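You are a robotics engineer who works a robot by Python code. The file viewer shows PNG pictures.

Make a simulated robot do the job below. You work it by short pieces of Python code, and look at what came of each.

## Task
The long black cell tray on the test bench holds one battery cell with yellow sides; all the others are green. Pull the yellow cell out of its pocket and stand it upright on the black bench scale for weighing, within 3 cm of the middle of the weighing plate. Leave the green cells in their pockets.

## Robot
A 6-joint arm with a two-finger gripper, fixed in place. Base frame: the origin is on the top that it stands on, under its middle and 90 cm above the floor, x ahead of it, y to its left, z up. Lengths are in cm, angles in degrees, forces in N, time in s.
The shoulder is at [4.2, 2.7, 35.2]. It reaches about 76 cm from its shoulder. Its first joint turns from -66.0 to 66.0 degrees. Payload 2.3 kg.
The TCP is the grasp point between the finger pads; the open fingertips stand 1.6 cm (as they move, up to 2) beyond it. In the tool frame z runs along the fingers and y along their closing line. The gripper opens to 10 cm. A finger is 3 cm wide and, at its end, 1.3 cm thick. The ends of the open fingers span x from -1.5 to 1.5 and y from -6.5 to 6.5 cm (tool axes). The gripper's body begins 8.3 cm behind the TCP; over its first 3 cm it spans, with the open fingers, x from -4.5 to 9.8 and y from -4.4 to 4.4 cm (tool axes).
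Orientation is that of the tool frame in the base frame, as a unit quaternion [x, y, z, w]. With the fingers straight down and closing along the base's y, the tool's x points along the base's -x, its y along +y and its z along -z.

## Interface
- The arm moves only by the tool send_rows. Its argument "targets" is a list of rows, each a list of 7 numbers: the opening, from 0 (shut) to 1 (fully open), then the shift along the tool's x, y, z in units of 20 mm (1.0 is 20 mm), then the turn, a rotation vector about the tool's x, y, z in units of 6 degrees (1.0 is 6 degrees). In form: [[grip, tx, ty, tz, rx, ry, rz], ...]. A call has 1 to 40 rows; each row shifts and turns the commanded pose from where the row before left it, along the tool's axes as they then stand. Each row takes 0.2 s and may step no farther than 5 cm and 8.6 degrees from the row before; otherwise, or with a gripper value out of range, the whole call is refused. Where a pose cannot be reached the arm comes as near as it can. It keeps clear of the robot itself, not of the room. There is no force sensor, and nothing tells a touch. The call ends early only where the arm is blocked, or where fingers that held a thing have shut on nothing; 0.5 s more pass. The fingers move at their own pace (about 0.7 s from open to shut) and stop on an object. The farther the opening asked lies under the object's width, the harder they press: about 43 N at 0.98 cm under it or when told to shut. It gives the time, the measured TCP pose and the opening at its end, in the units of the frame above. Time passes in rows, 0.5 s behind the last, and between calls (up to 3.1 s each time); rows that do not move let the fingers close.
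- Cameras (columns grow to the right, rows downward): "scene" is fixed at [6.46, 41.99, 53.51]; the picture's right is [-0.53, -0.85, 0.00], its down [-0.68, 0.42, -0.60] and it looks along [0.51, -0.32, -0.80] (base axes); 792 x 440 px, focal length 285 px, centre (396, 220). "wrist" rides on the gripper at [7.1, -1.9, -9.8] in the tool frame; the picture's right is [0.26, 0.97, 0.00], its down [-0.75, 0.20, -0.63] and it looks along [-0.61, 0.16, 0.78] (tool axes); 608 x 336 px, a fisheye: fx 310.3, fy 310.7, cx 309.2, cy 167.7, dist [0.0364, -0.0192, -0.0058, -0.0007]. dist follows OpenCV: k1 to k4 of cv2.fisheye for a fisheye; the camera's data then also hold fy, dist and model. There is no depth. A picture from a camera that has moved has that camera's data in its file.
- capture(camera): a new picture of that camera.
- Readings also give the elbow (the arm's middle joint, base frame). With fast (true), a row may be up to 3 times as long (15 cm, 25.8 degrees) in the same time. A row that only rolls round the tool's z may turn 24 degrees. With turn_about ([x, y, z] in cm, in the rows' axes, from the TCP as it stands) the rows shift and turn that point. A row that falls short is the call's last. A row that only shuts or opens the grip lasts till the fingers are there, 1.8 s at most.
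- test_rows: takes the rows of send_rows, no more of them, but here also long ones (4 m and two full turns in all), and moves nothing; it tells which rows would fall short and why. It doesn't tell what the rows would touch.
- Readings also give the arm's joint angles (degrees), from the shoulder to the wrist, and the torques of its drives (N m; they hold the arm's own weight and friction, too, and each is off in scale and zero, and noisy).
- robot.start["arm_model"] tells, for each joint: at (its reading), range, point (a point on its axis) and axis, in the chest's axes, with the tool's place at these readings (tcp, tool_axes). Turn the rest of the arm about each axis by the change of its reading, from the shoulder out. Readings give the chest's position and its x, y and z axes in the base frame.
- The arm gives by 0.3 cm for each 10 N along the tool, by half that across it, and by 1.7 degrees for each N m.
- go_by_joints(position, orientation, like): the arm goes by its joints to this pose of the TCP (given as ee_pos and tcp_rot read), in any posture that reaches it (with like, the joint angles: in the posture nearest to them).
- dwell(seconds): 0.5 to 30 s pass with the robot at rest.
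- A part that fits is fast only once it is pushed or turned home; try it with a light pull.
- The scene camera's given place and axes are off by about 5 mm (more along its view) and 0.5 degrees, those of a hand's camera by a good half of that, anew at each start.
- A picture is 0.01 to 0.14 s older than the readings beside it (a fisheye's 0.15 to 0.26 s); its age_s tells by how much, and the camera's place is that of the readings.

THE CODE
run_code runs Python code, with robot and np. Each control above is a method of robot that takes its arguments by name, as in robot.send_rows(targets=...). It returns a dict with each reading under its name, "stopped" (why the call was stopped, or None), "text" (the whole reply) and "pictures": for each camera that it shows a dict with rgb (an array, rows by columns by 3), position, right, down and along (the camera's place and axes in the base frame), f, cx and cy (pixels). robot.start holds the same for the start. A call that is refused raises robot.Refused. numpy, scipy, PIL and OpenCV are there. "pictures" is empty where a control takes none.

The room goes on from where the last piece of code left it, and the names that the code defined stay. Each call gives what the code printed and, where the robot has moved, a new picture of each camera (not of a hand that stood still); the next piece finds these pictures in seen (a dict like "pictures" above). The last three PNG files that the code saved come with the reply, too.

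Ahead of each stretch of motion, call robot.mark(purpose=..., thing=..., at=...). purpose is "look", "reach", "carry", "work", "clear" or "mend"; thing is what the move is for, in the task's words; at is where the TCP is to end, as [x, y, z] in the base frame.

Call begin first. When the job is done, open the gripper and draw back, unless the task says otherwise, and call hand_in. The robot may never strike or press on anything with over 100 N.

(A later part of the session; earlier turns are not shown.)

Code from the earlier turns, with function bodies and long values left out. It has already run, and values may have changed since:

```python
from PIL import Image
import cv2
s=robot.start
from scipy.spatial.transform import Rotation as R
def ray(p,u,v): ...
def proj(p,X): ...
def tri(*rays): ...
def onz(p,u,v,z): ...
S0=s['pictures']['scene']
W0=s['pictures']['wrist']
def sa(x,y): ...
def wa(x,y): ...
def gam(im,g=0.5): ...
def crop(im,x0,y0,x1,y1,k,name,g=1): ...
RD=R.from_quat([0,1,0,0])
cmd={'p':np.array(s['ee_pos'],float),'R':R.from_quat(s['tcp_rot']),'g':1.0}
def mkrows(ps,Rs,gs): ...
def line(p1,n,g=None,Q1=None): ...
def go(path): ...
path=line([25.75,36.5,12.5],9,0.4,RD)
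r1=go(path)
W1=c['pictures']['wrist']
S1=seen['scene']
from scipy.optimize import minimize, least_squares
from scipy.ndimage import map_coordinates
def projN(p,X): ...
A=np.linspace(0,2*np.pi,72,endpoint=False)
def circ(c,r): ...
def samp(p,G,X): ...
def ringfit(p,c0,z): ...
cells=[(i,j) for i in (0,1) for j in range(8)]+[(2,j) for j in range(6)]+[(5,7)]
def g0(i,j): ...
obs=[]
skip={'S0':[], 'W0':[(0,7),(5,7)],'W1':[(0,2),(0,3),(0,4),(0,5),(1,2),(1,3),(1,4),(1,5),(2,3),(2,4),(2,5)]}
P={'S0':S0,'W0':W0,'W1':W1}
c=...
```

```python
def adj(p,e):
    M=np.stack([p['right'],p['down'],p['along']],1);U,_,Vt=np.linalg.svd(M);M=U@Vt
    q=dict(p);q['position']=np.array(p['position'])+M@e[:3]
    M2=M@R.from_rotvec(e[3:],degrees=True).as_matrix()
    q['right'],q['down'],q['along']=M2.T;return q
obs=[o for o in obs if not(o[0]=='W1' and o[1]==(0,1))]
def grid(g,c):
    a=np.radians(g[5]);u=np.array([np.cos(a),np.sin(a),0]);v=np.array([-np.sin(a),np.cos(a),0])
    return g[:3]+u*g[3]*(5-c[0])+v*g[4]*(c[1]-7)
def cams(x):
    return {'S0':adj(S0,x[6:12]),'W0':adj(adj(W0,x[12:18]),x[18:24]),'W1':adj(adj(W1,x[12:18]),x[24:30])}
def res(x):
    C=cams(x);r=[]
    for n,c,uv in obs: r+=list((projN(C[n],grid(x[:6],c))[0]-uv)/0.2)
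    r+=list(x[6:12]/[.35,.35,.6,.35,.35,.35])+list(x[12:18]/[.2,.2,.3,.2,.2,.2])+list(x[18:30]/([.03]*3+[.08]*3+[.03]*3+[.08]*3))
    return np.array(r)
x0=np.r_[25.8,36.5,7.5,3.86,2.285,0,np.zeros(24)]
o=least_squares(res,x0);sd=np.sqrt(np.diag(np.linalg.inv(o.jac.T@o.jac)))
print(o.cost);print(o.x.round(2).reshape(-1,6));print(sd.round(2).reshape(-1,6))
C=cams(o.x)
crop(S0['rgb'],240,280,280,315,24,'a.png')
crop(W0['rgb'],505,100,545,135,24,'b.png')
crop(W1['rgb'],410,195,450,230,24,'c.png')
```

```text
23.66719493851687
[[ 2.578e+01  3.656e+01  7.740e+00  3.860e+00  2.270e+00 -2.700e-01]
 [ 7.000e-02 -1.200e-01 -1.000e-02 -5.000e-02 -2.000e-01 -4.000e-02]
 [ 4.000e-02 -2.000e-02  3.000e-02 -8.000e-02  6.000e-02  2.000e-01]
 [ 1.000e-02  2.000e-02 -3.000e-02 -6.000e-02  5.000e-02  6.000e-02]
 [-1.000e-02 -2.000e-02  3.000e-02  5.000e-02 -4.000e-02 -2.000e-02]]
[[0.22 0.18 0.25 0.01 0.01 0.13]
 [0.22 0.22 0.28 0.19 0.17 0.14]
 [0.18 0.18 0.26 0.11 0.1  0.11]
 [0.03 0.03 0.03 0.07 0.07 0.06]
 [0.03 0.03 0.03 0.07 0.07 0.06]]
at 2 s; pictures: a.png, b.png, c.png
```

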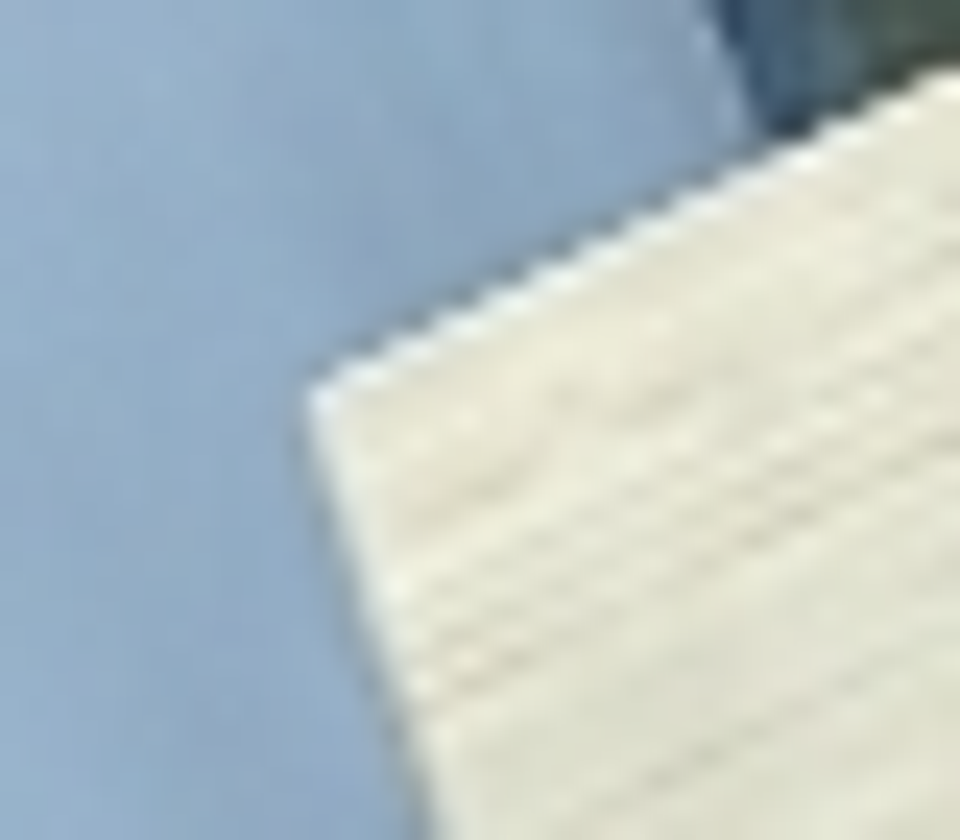

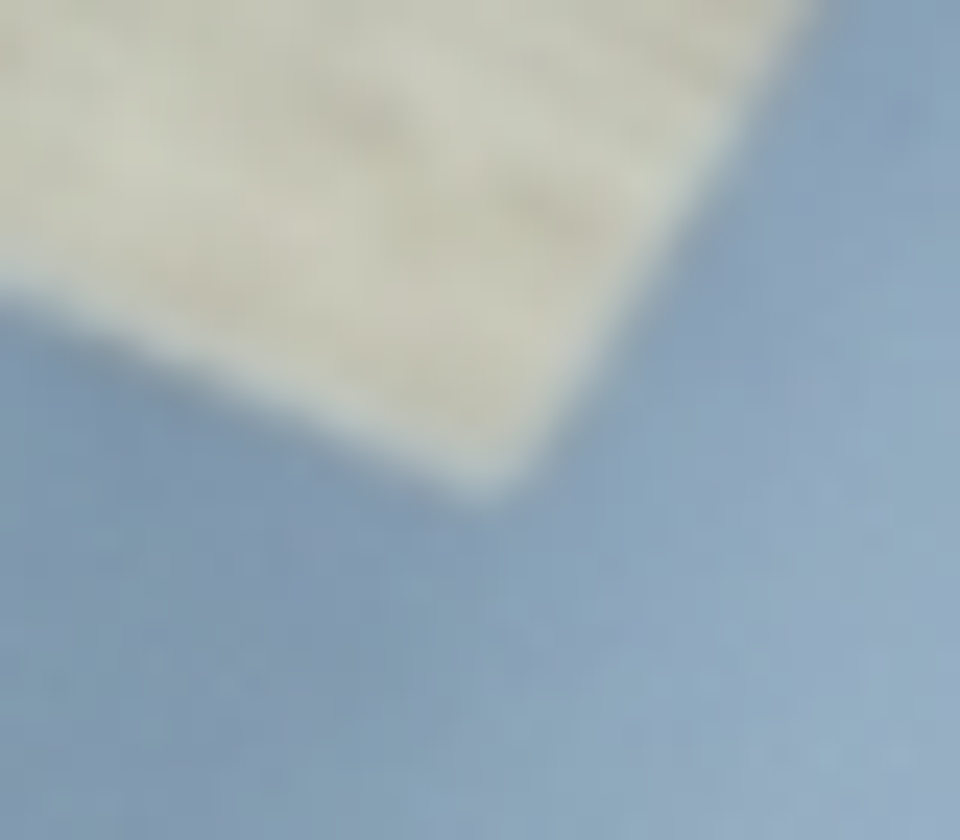

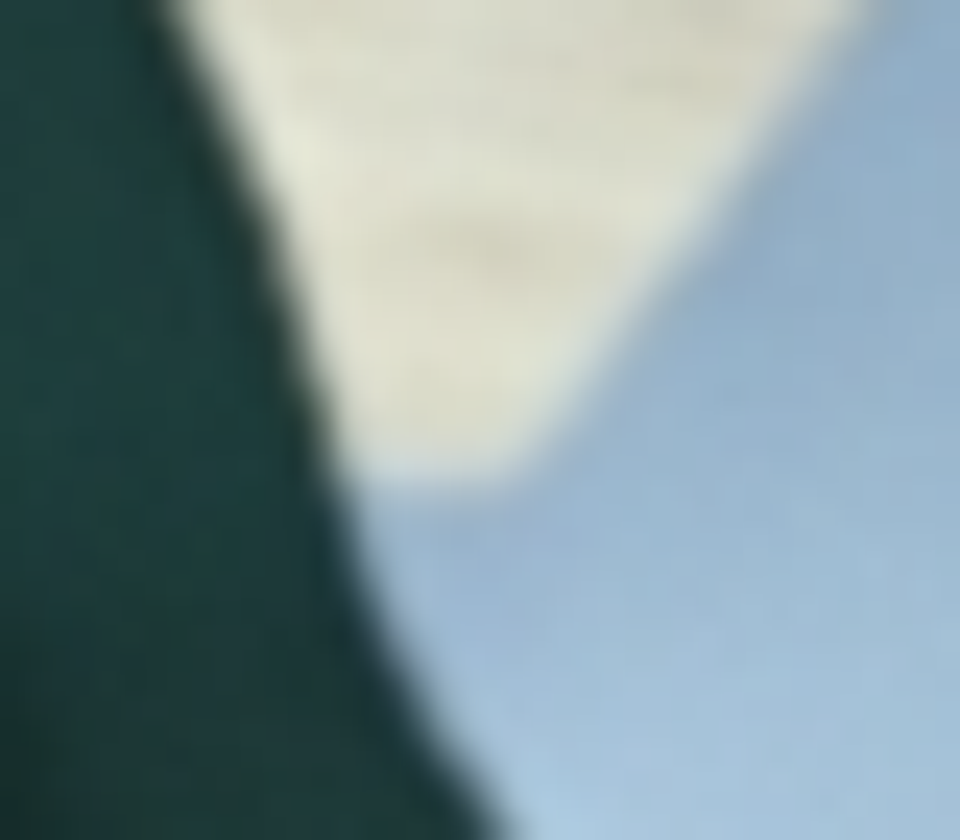

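```python
def cu(x0,y0,k,x,y): return np.array([x0+(x+.5)/k-.5,y0+(y+.5)/k-.5])
tc={'S0':cu(240,280,24,298,385),'W0':cu(505,100,24,497,520),'W1':cu(410,195,24,515,500)}
print(tri(*[ray(C[n],*tc[n]) for n in tc]))
def res2(x):
    C=cams(x);r=list(res(x[:30]))
    for n in tc: r+=list((projN(C[n],[x[30],x[31],0])[0]-tc[n])/0.5)
    return np.array(r)
o2=least_squares(res2,np.r_[o.x,39.8,54.5]);sd=np.sqrt(np.diag(np.linalg.inv(o2.jac.T@o2.jac)))
np.set_printoptions(suppress=True)
print(o2.cost,o2.x.round(2),sd.round(2));C=cams(o2.x);g=o2.x[:6]
holes={'W1':[(4,7),(3,7),(2,7),(2,6),(6,7),(6,6),(5,4),(5,3),(5,2),(5,1),(4,1),(4,2),(4,3),(3,2),(3,3)],'W0':[(2,6),(2,7),(3,7),(3,6),(3,5),(3,4)],'S0':[(i,j) for i in (3,4,6,7) for j in range(8)]}
for n,hs in holes.items():
    p=C[n];G=np.sqrt(cv2.GaussianBlur(p['rgb'].astype(float).mean(2),(0,0),0.6)+1)
    sc={}
    for dz in np.arange(0,1.01,.05):
        for rr in np.arange(.95,1.2,.025):
            sc[(round(dz,2),round(rr,3))]=np.mean([samp(p,G,circ(grid(g,h)-[0,0,dz],rr+.05)).mean()-samp(p,G,circ(grid(g,h)-[0,0,dz],rr-.05)).mean() for h in hs])
    print(n,sorted(sc,key=sc.get)[-3:])
def overlay(p,x0,y0,x1,y1,k,name,items,gm=0.6):
    im=np.array(Image.fromarray(gam(p['rgb'][y0:y1,x0:x1],gm)).resize(((x1-x0)*k,(y1-y0)*k),Image.BICUBIC))
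    for X,col in items:
        for u,v in projN(p,X): cv2.circle(im,(int((u-x0+.5)*k),int((v-y0+.5)*k)),2,col,-1)
    Image.fromarray(im).save(name)
def tool(r,X): return np.array(r['ee_pos'])+R.from_quat(r['tcp_rot']).apply(X)
def rect(r,z,w,t=1.3):
    u=np.linspace(0,1,16);pts=[]
    for sg in(1,-1):
        pts+=[[-1.5+3*a,sg*w/2,z] for a in u]+[[1.5,sg*(w/2+t*a),z] for a in u[::3]]
    return tool(r,np.array(pts))
cy=grid(g,(5,7))
it=[(circ(cy,1.06),(255,0,0)),(circ(cy-[0,0,.6],1.06),(255,255,0)),(rect(r1,2.0,4.05),(255,0,255)),(rect(r1,0,4.05),(0,255,255))]
overlay(C['W1'],200,55,420,235,6,'a.png',it)
overlay(adj(S1,o2.x[6:12]),310,240,420,320,12,'b.png',it)
overlay(C['S0'],335,110,445,200,12,'c.png',[(rect(s,1.6,10.02),(255,0,255)),(rect(s,0,10.02),(0,255,255))])
```

```text
(array([40.10706121, 54.9287681 , -0.6085243 ]), [0.08147673795901876, 0.057915031391708345, 0.12494470759305831])
28.543818335725412 [25.61 36.54  8.24  3.85  2.26 -0.26  0.17 -0.3  -0.36 -0.07 -0.22 -0.06
  0.08  0.14 -0.4  -0.08  0.08  0.2   0.02  0.01 -0.03 -0.03  0.09  0.06
 -0.02 -0.01  0.03  0.02 -0.08 -0.03 39.83 54.83] [0.2  0.18 0.11 0.01 0.01 0.13 0.22 0.22 0.24 0.17 0.17 0.13 0.18 0.16
 0.18 0.11 0.1  0.11 0.03 0.03 0.03 0.07 0.07 0.06 0.03 0.03 0.03 0.07
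 0.07 0.06 0.22 0.22]
W1 [(np.float64(0.35), np.float64(0.95)), (np.float64(0.4), np.float64(0.975)), (np.float64(0.4), np.float64(0.95))]
W0 [(np.float64(0.45), np.float64(0.975)), (np.float64(0.4), np.float64(0.975)), (np.float64(0.4), np.float64(0.95))]
S0 [(np.float64(0.45), np.float64(0.975)), (np.float64(0.4), np.float64(0.95)), (np.float64(0.4), np.float64(0.975))]
at 2 s; pictures: a.png, b.png, c.png
```

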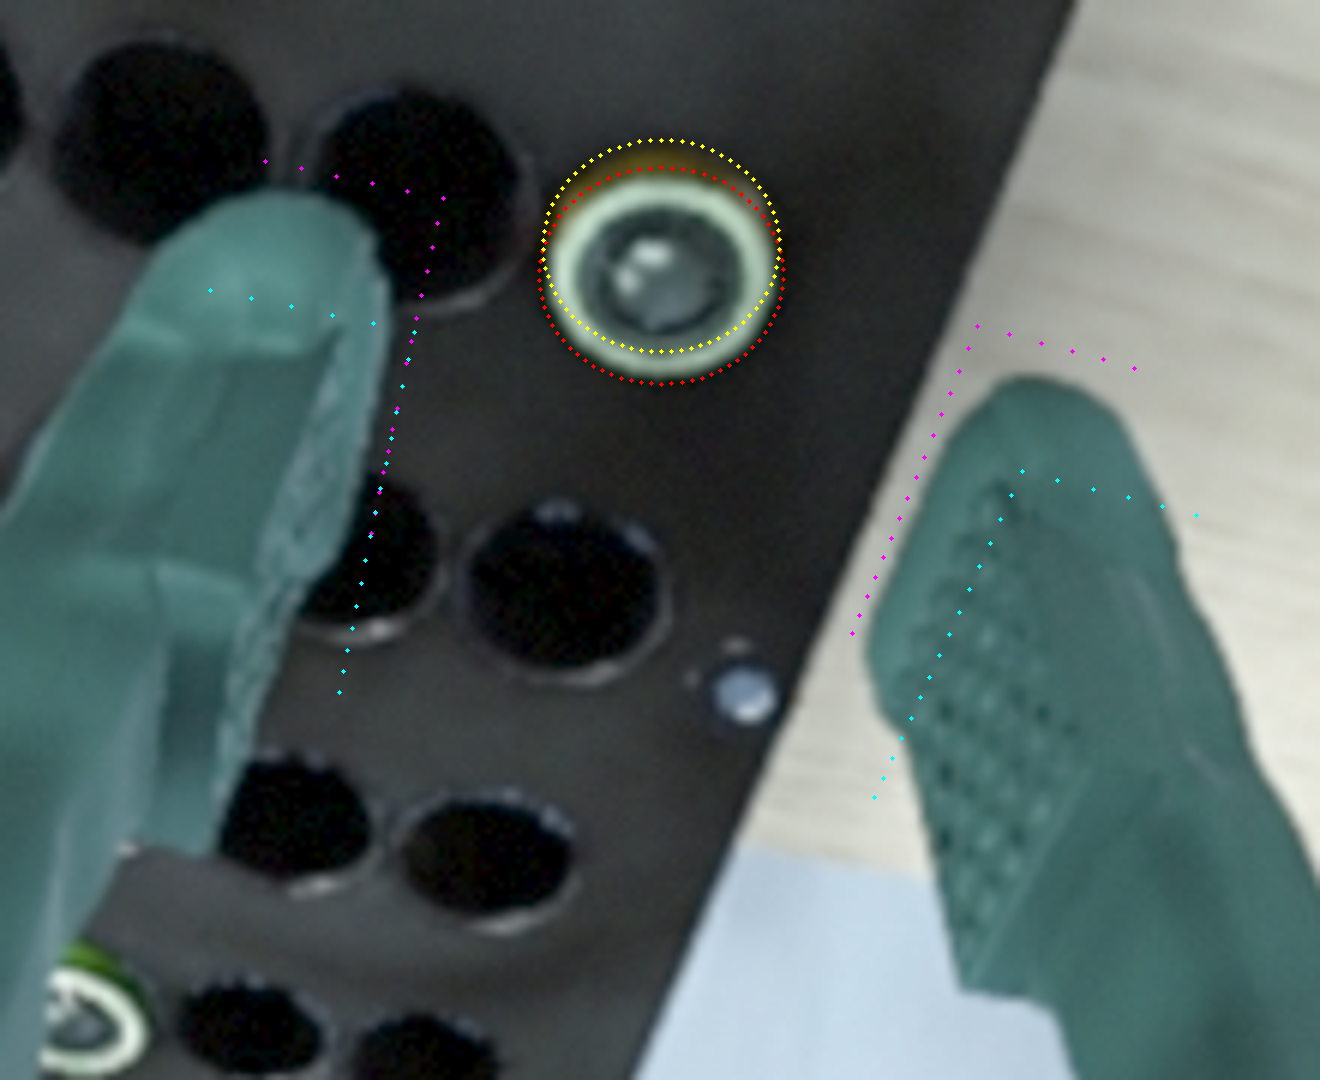

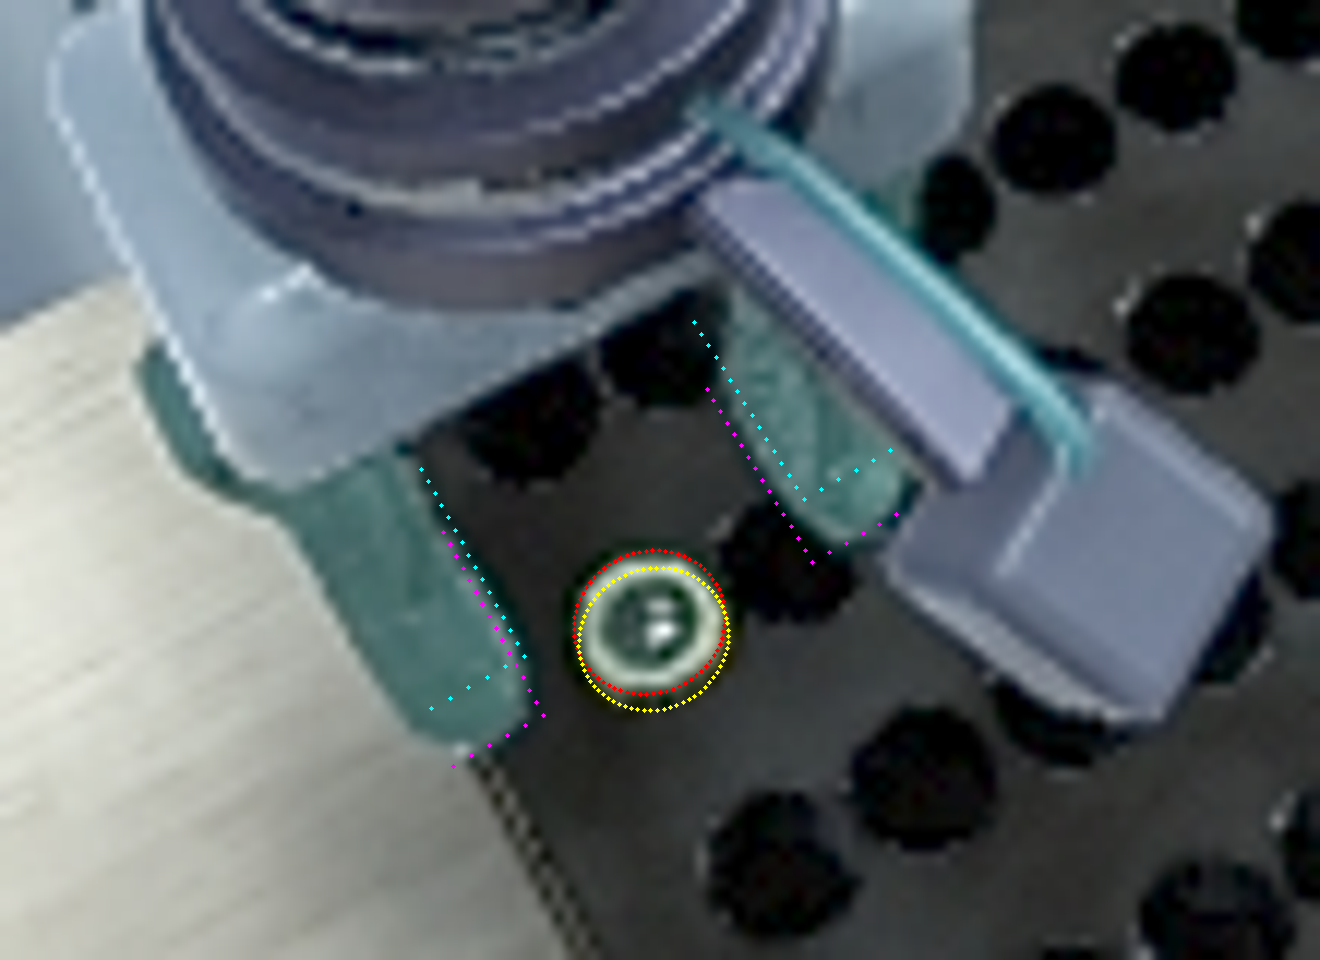

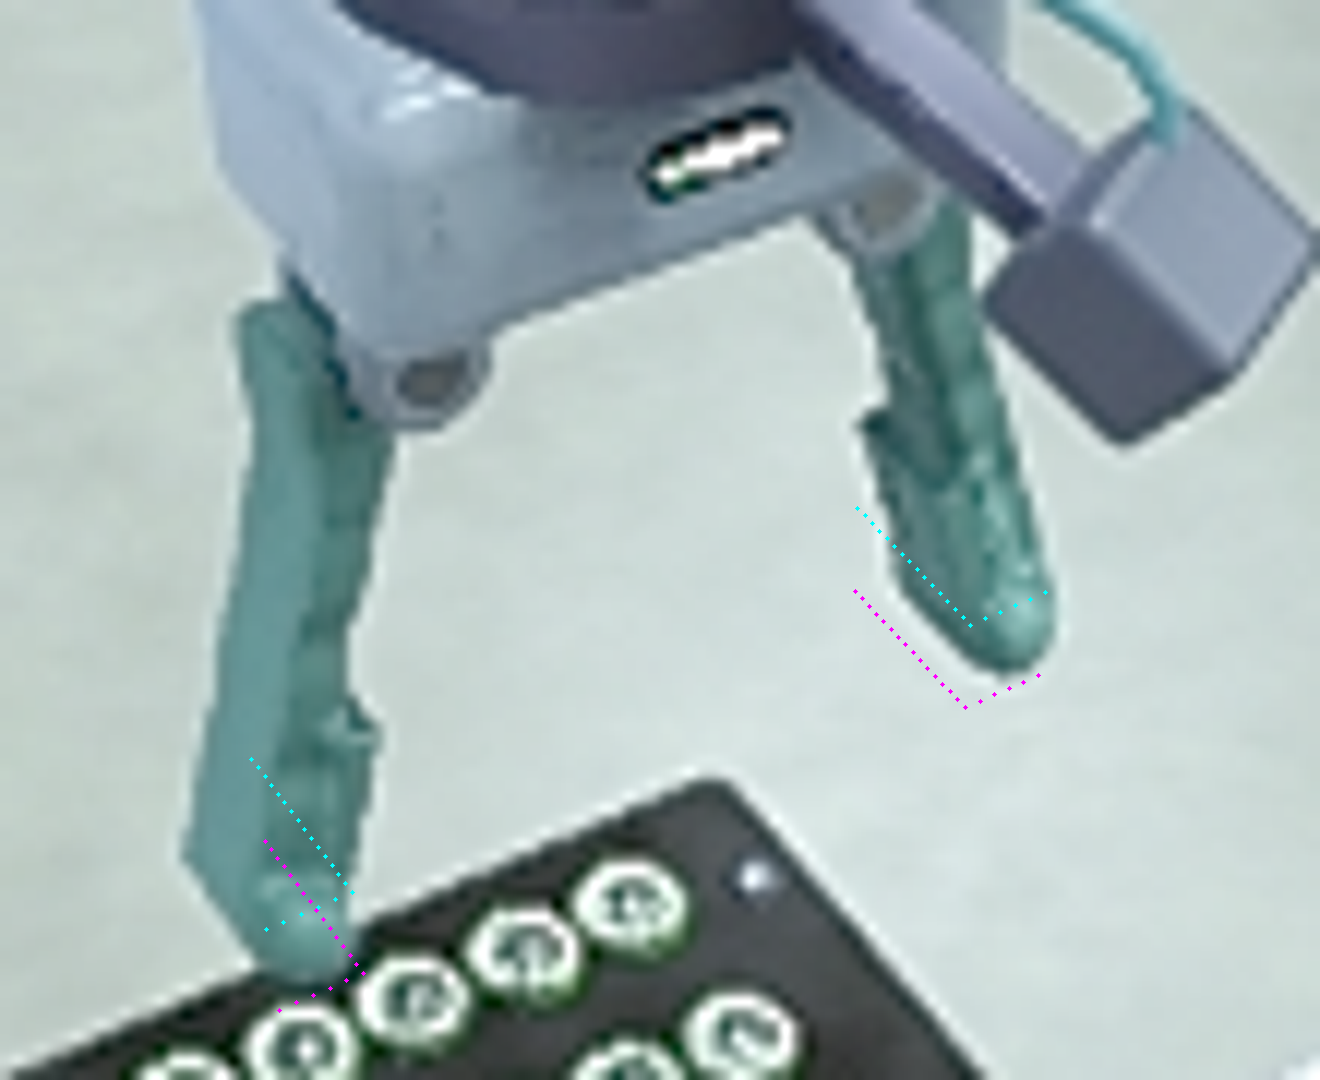

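```python
robot.mark(purpose='reach',thing='yellow cell',at=[25.7,36.55,9.75])
r2=go(line([25.72,36.47,9.65],6,0.30))
W2=robot.capture(camera='wrist')['pictures']['wrist'];S2=robot.capture(camera='scene')['pictures']['scene']
it=[(circ(cy,1.03),(255,0,0)),(rect(r2,1.95,r2['width']),(255,0,255))]
overlay(adj(W2,o2.x[12:18]),230,70,390,210,8,'a.png',it)
overlay(adj(S2,o2.x[6:12]),330,260,400,320,16,'b.png',it)
```

```text
clock: 3.7
ee_pos: [25.68, 36.37, 9.84]
tcp_rot: [0.0, 1.0, 0.001, 0.002]
width: 3.03
joint angles: [-54.9, 53.0, 0.0, 97.6, -0.1, 29.3, 54.9]
joint torques: [0.4, -9.83, -0.13, -1.16, 0.07, 0.14, -0.13]
elbow: [17.39, 24.81, 50.97]
joints allow a turn about the tool's z of: [110.0, -220.0]
chest position: [-0.13, -0.1, 35.22]
chest axes: [[1.0, 0.0, 0.0], [0.0, 1.0, 0.0], [0.0, 0.0, 1.0]]
at 4 s; pictures: scene, wrist, a.png, b.png
```

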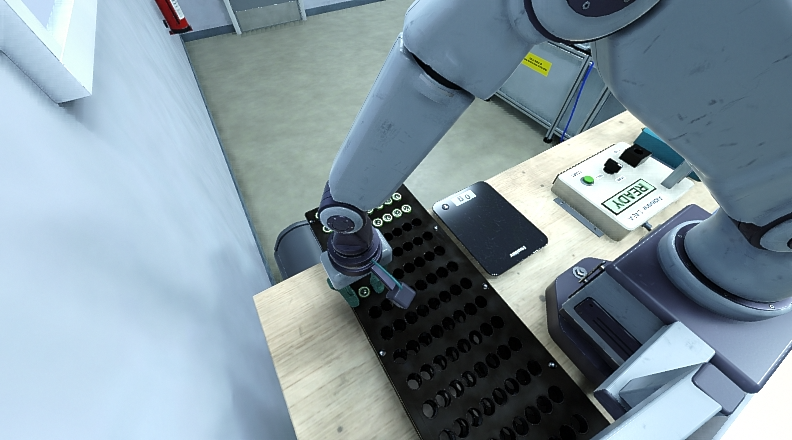

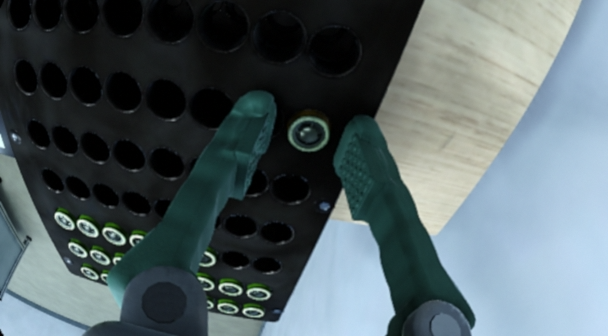

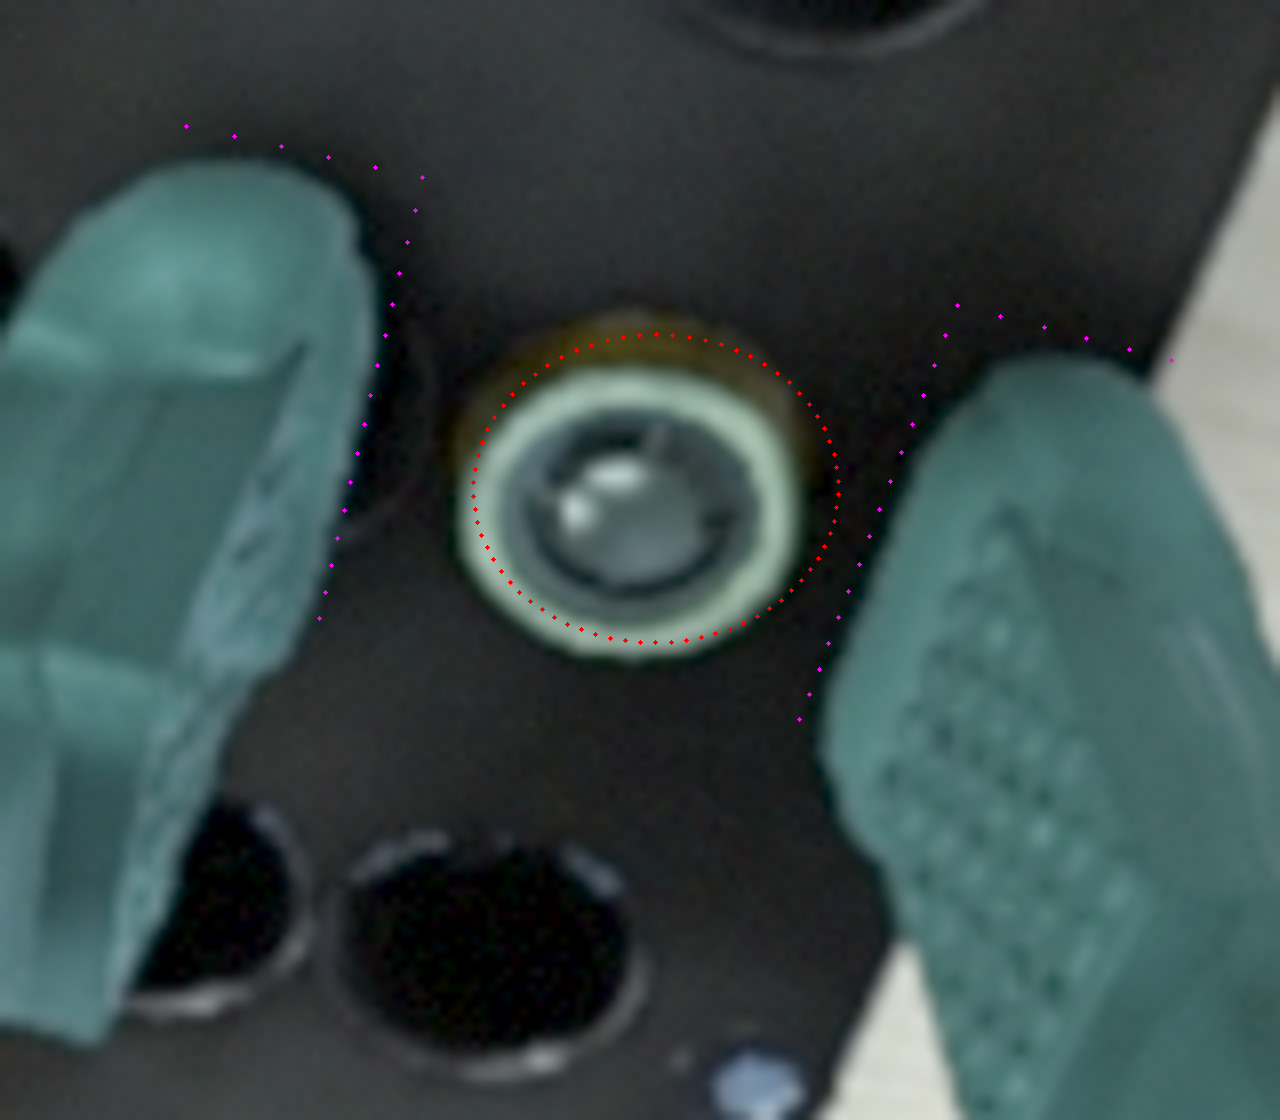

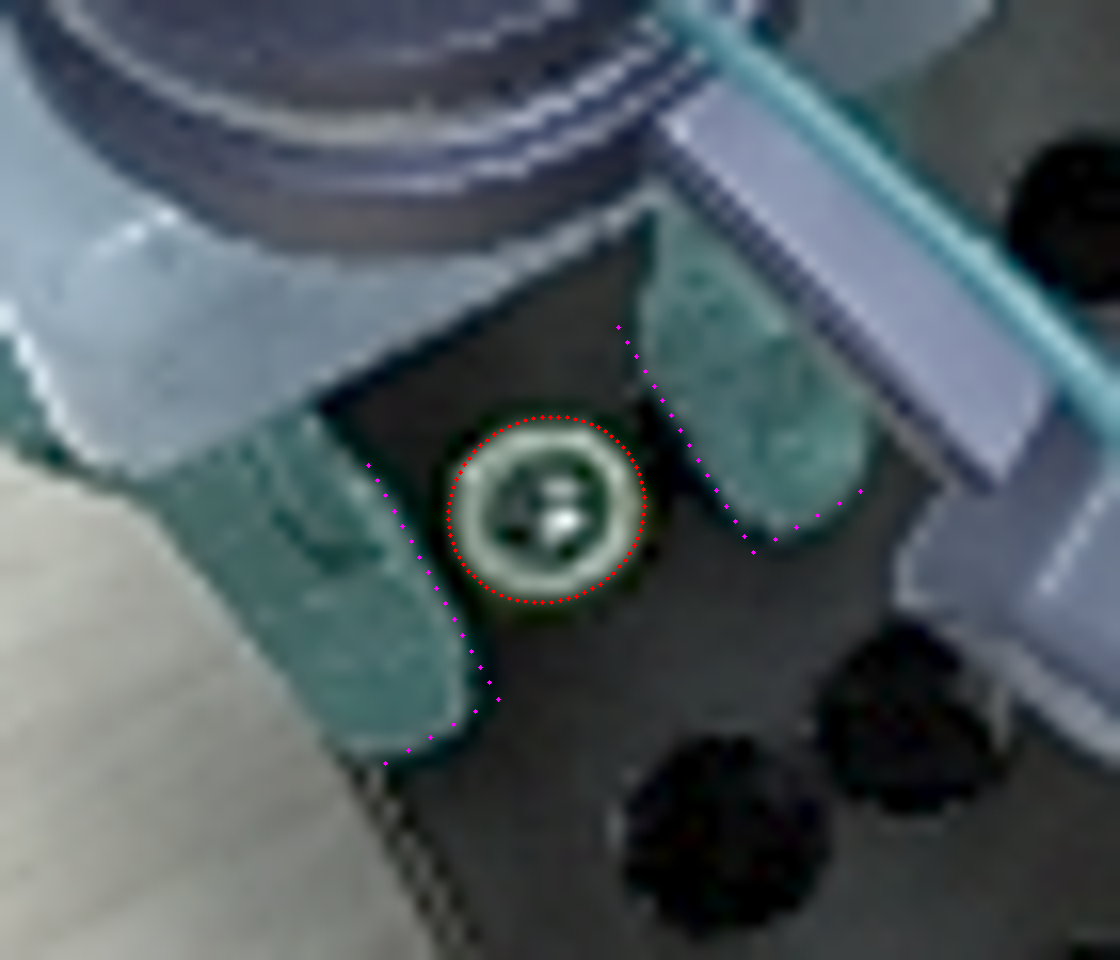

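```python
def pnp(W,cl,hl=()):
    p=adj(W,o2.x[12:18]);ob=[]
    for c in cl:
        X=grid(g,c);q,m=ringfit(p,X[:2],X[2]);ob.append((X,projN(p,[*q,X[2]])[0],0.2))
    G=np.sqrt(cv2.GaussianBlur(p['rgb'].astype(float).mean(2),(0,0),0.8)+1)
    for h in hl:
        X=grid(g,h)-[0,0,.4]
        f=lambda q:-(samp(p,G,circ([*q,X[2]],1.02)).mean()-samp(p,G,circ([*q,X[2]],.90)).mean())
        best=min(((X[0]+a,X[1]+b) for a in np.arange(-.3,.31,.02) for b in np.arange(-.3,.31,.02)),key=f)
        ob.append((X,projN(p,[*best,X[2]])[0],0.6))
    f=lambda e:np.concatenate([(projN(adj(p,e),X)[0]-uv)/w for X,uv,w in ob])
    oo=least_squares(f,np.zeros(6));return adj(p,oo.x),oo.cost
cl=[(0,0),(0,6),(0,7),(1,0),(1,1),(1,6),(1,7),(2,0),(2,1),(2,2),(5,7)];hl=[(4,7),(3,7),(6,7),(6,6),(5,4),(5,3),(5,2),(5,1),(4,1),(4,2),(4,3)]
p1,c1=pnp(W1,cl,hl);p2,c2=pnp(W2,cl,hl)
Mx=lambda p:np.stack([p['right'],p['down'],p['along']],1)
pa=adj(W1,o2.x[12:18]);tcp_c=Mx(pa).T@(np.array(r1['ee_pos'])-pa['position'])
for p,cc in((p1,c1),(p2,c2)): print(p['position'].round(2),(p['position']+Mx(p)@tcp_c).round(2),cc)
print(R.from_matrix(Mx(p2)@Mx(p1).T).as_rotvec(degrees=True))
```

```text
[18.46 34.57 22.78] [25.73 36.54 12.55] 10.868468863279167
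[18.26 34.57 19.94] [25.51 36.55  9.7 ] 14.690148497829455
[0.06769807 0.06118492 0.0511174 ]
at 4 s; pictures: none, as the robot has not moved
```

```python
robot.mark(purpose='reach',thing='yellow cell',at=[25.7,36.5,9.65])
r3=go(line(cmd['p']+[0,0,-0.12],1,0.30))
W3=robot.capture(camera='wrist')['pictures']['wrist']
p3,c3=pnp(W3,cl,hl);print(p3['position'].round(2),(p3['position']+Mx(p3)@tcp_c).round(2),c3)
```

```text
clock: 4.1
ee_pos: [25.68, 36.37, 9.84]
tcp_rot: [0.0, 1.0, 0.001, 0.002]
width: 3.03
joint angles: [-54.8, 53.0, 0.0, 97.6, -0.1, 29.2, 54.9]
joint torques: [0.24, -9.11, -0.12, -1.32, 0.0, 0.16, -0.1]
elbow: [17.39, 24.81, 50.97]
joints allow a turn about the tool's z of: [110.0, -220.0]
chest position: [-0.13, -0.1, 35.22]
chest axes: [[1.0, 0.0, 0.0], [0.0, 1.0, 0.0], [0.0, 0.0, 1.0]]
[18.25 34.53 19.91] [25.51 36.54  9.7 ] 12.060357794109954
at 4 s; pictures: scene, wrist
```

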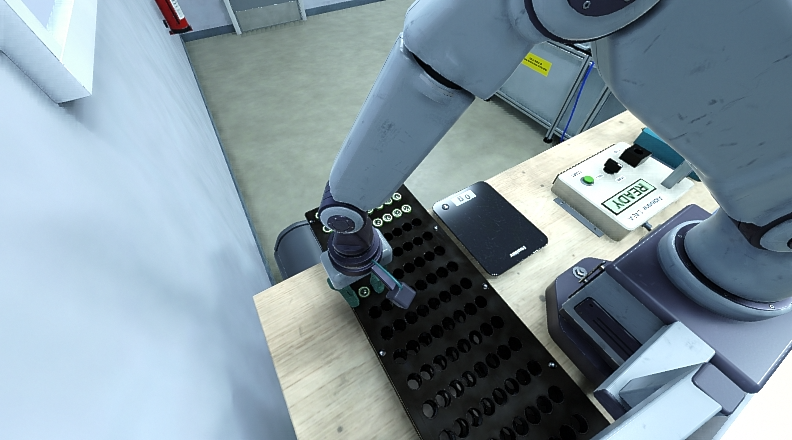

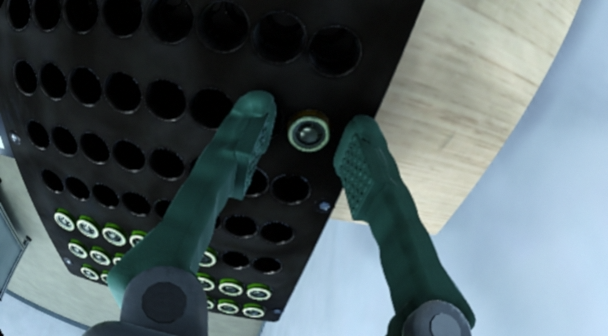

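```python
robot.mark(purpose='reach',thing='yellow cell',at=[25.7,36.5,9.7])
r4=go(line(cmd['p'],1,0.0))
W4=robot.capture(camera='wrist')['pictures']['wrist']
crop(W4['rgb'],230,70,390,210,8,'a.png',0.6)
```

```text
clock: 5.2
ee_pos: [25.61, 36.41, 9.8]
tcp_rot: [0.0, 1.0, 0.002, 0.001]
width: 0.0
joint angles: [-54.8, 52.9, 0.0, 97.5, 0.0, 29.4, 54.8]
joint torques: [0.11, -8.43, -0.14, -1.1, 0.02, -0.19, -0.11]
elbow: [17.48, 24.7, 51.22]
joints allow a turn about the tool's z of: [110.0, -220.0]
chest position: [-0.13, -0.1, 35.22]
chest axes: [[1.0, 0.0, 0.0001], [0.0, 1.0, 0.0001], [-0.0001, -0.0001, 1.0]]
at 5 s; pictures: scene, wrist, a.png
```

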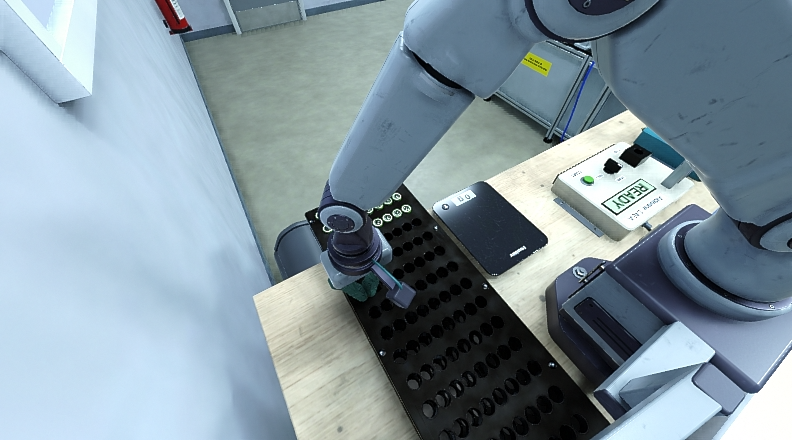

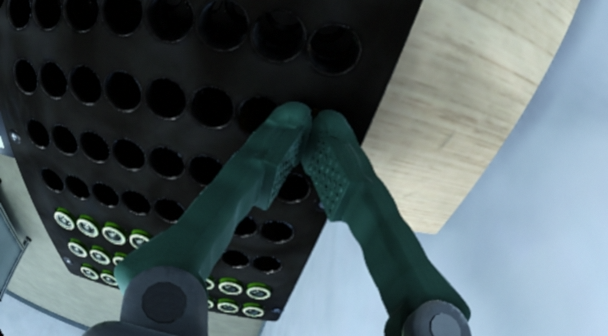

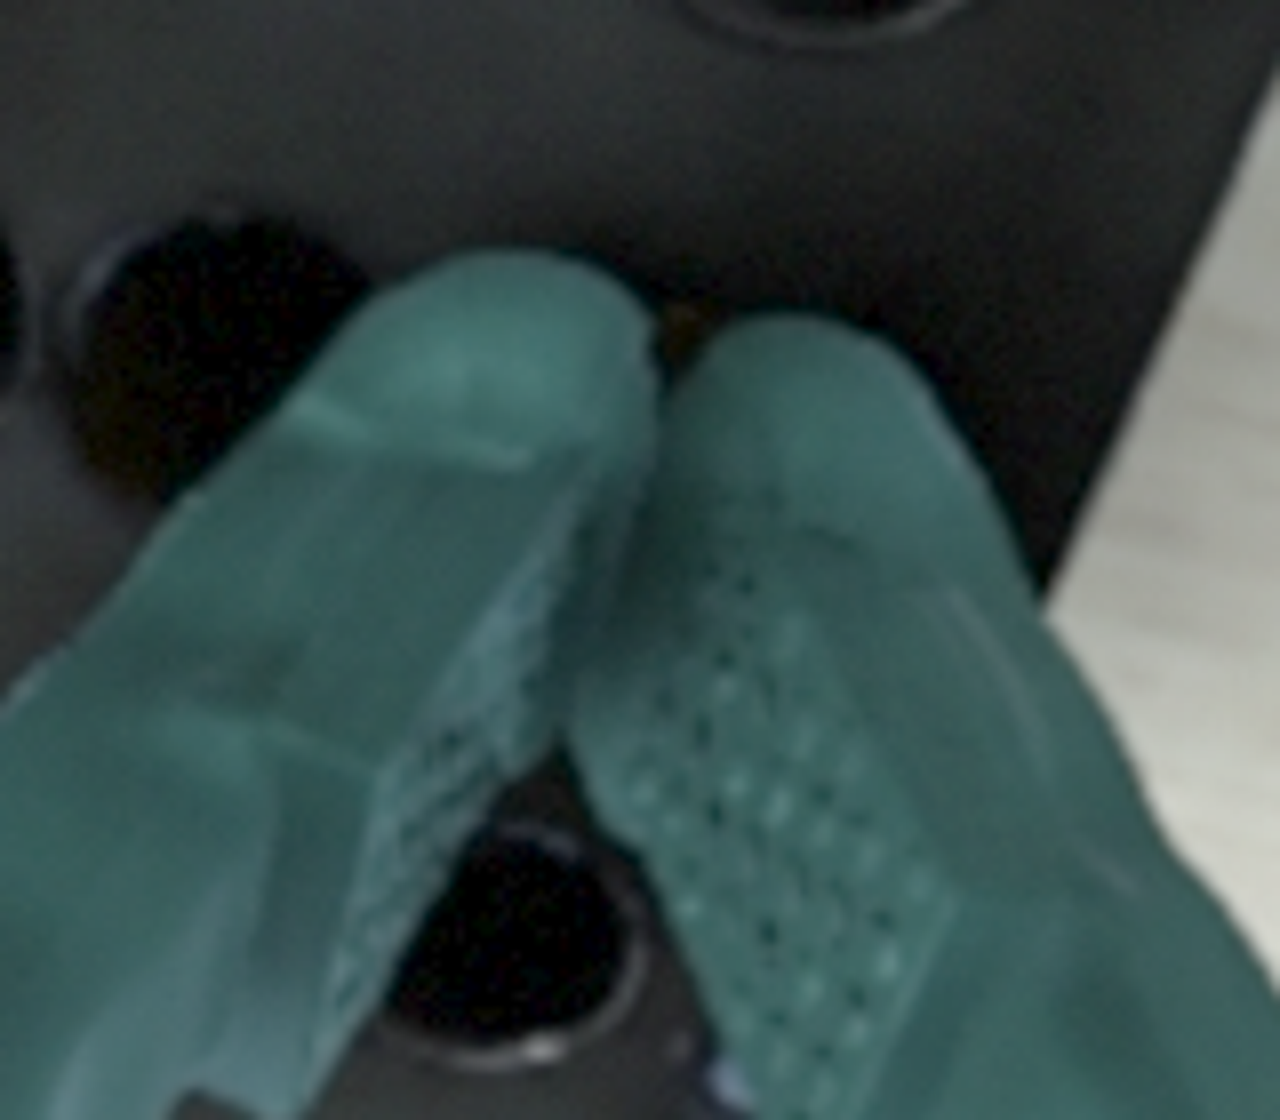

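```python
cl2=[c for c in cl if c!=(5,7)]
for W in (W1,W2,W3,W4):
    p,cc=pnp(W,cl2,[h for h in hl if h!=(4,7)]+[(6,5),(6,4),(6,3),(6,2)]);print(p['position'].round(2),(p['position']+Mx(p)@tcp_c).round(2),round(cc,1))
im=np.vstack([np.hstack([W0['rgb'][60:,80:500],W1['rgb'][60:,80:500]]),np.hstack([W3['rgb'][60:,80:500],W4['rgb'][60:,80:500]])])
Image.fromarray(gam(im,.6)).resize((1680,1104),Image.BICUBIC).save('a.png')
crop(W0['rgb'],130,65,470,245,5,'b.png',0.6)
S4=seen['scene'];crop(S4['rgb'],330,260,400,320,16,'c.png',0.6)
```

```text
[18.42 34.53 22.74] [25.7  36.51 12.53] 16.5
[18.24 34.54 19.92] [25.5  36.53  9.7 ] 18.4
[18.22 34.49 19.91] [25.49 36.52  9.7 ] 18.4
[18.27 34.53 19.97] [25.53 36.55  9.75] 17.8
at 5 s; pictures: a.png, b.png, c.png
```

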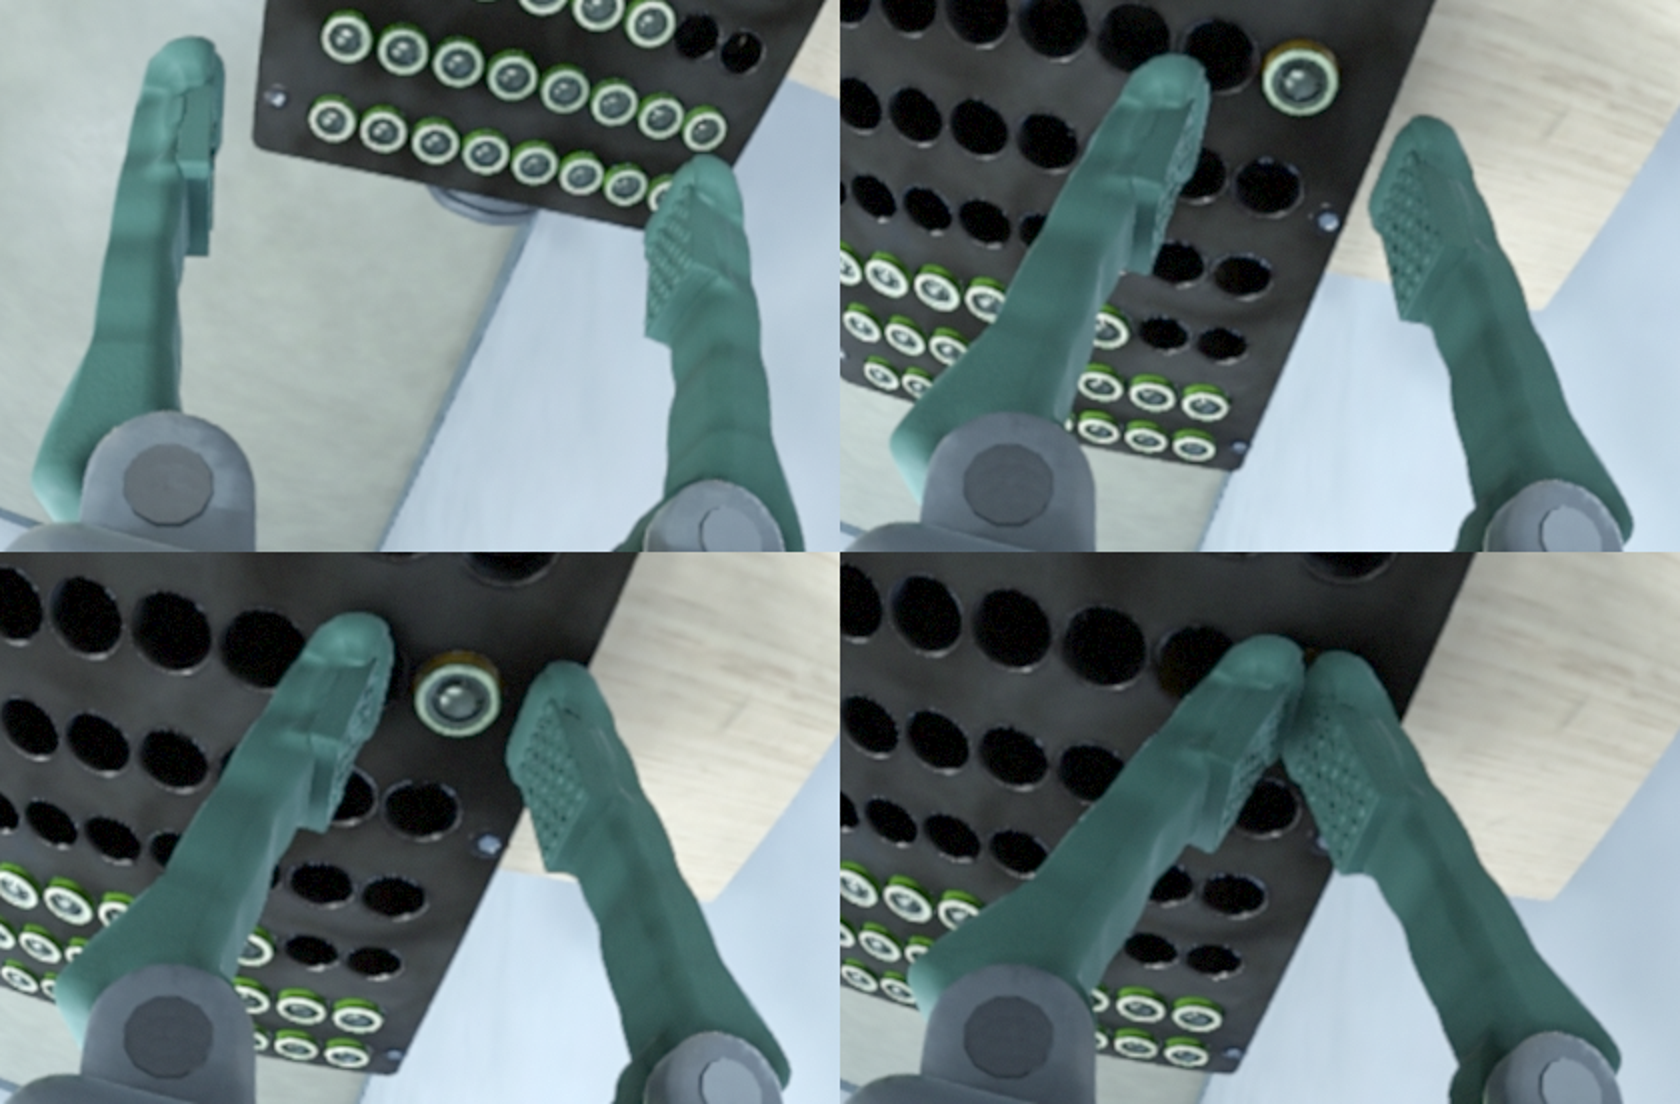

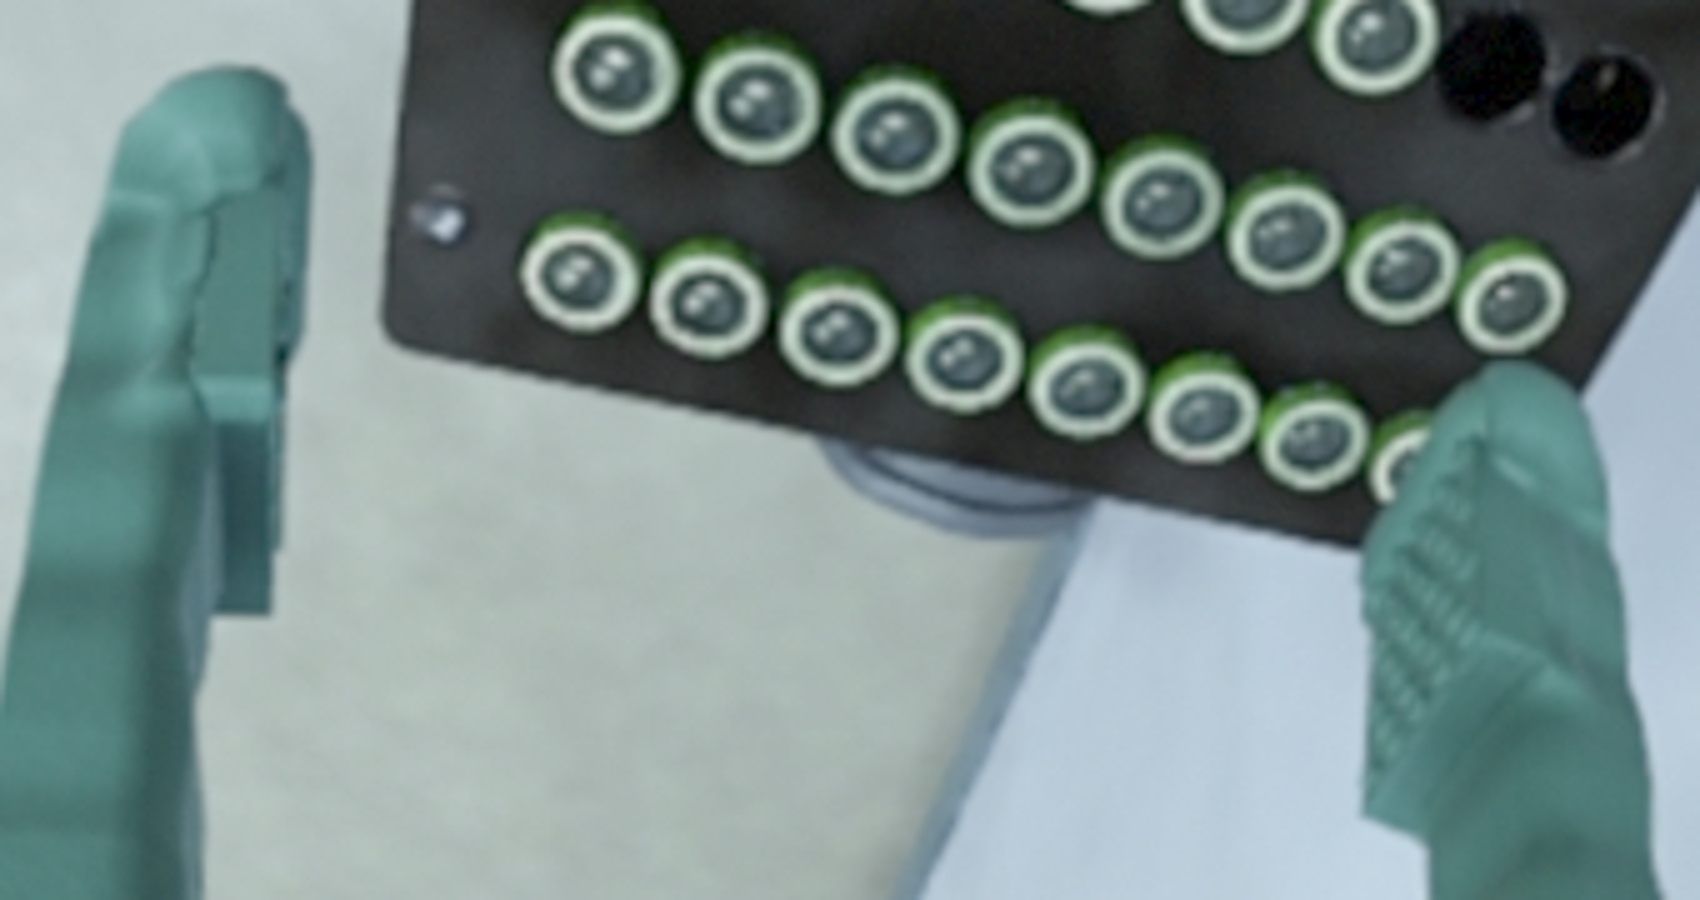

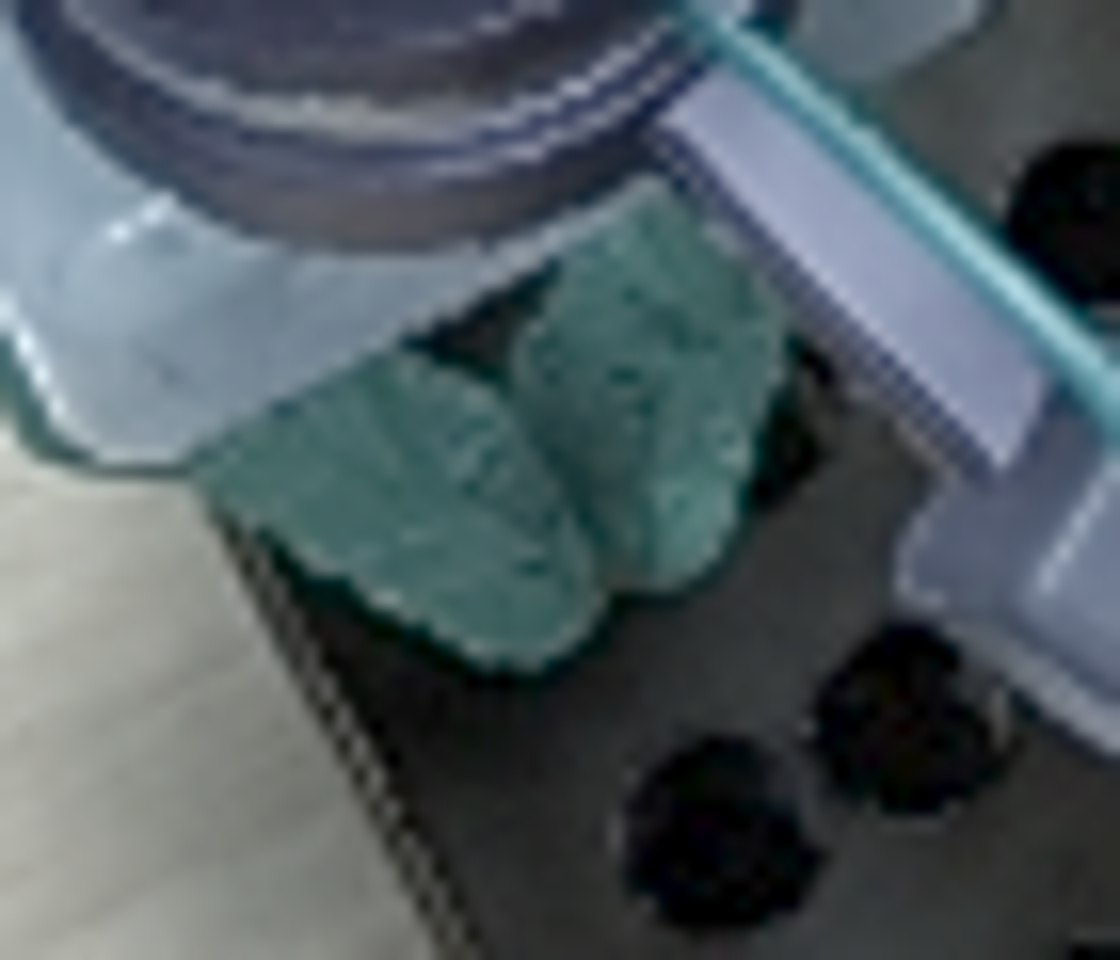

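```python
def totool(W,r,e):
    p=adj(W,e);Q=R.from_quat(r['tcp_rot']).inv();q=dict(p)
    q['position']=Q.apply(p['position']-np.array(r['ee_pos']))
    for k in('right','down','along'): q[k]=Q.apply(p[k])
    return q
def sym(T,a,b):
    o1,d1=ray(T,*a);o2_,d2=ray(T,*b);m=np.array([1,-1,1])
    return tri((o1*m,d1*m),(o2_,d2))
F={'hinge':((164,302),(443,327)),
'lo10':(cu(130,65,5,283,180),cu(130,65,5,1478,437)),'lo4':(cu(200,55,6,340,328),cu(200,55,6,1000,482)),'lo3':(cu(230,70,8,305,342),cu(230,70,8,1005,512)),'lo0':(cu(230,70,8,592,440),cu(230,70,8,750,490)),
'up10':(cu(130,65,5,275,385),cu(130,65,5,1480,640)),'up4':(cu(200,55,6,250,578),cu(200,55,6,1095,762)),'up3':(cu(230,70,8,185,685),cu(230,70,8,1150,905)),'up0':(cu(230,70,8,380,768),cu(230,70,8,955,900)),
'top10':(cu(130,65,5,272,615),cu(130,65,5,1365,815)),'top4':(cu(200,55,6,210,857),cu(200,55,6,962,990)),'top3':(cu(230,70,8,100,1050),cu(230,70,8,975,1195))}
for e in (np.zeros(6),o2.x[12:18]):
    T=totool(W1,r1,e);print(T['position'])
    for k,(a,b) in F.items():
        X,er=sym(T,a,b);print(k,X.round(2),round(er[0],2))
```

```text
[ 7.08033398 -2.05933204 -9.83602167]
hinge [ 0.24  3.61 -6.95] 0.04
lo10 [0.24 5.68 1.85] 0.06
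lo4 [0.23 2.59 2.2 ] 0.01
lo3 [0.17 2.06 2.22] 0.03
lo0 [0.31 0.45 1.59] 0.04
up10 [ 0.14  4.82 -1.  ] 0.03
up4 [ 0.31  2.7  -1.09] 0.03
up3 [ 0.37  2.26 -1.31] 0.05
up0 [ 0.18  1.35 -1.34] 0.04
top10 [-2.06  4.8  -1.1 ] 0.0
top4 [-2.05  2.69 -1.06] 0.01
top3 [-2.23  2.37 -0.96] 0.04
[  7.23779744  -2.02356359 -10.2345309 ]
hinge [ 0.5   3.55 -7.4 ] 0.02
lo10 [0.61 5.5  1.06] 0.04
lo4 [0.6  2.51 1.4 ] 0.02
lo3 [0.54 2.   1.43] 0.03
lo0 [0.67 0.44 0.83] 0.04
up10 [ 0.48  4.68 -1.66] 0.05
up4 [ 0.64  2.62 -1.73] 0.04
up3 [ 0.7   2.2  -1.95] 0.06
up0 [ 0.51  1.32 -1.97] 0.04
top10 [-1.68  4.68 -1.73] 0.02
top4 [-1.67  2.62 -1.69] 0.0
top3 [-1.85  2.31 -1.59] 0.03
at 5 s; pictures: none, as the robot has not moved
```

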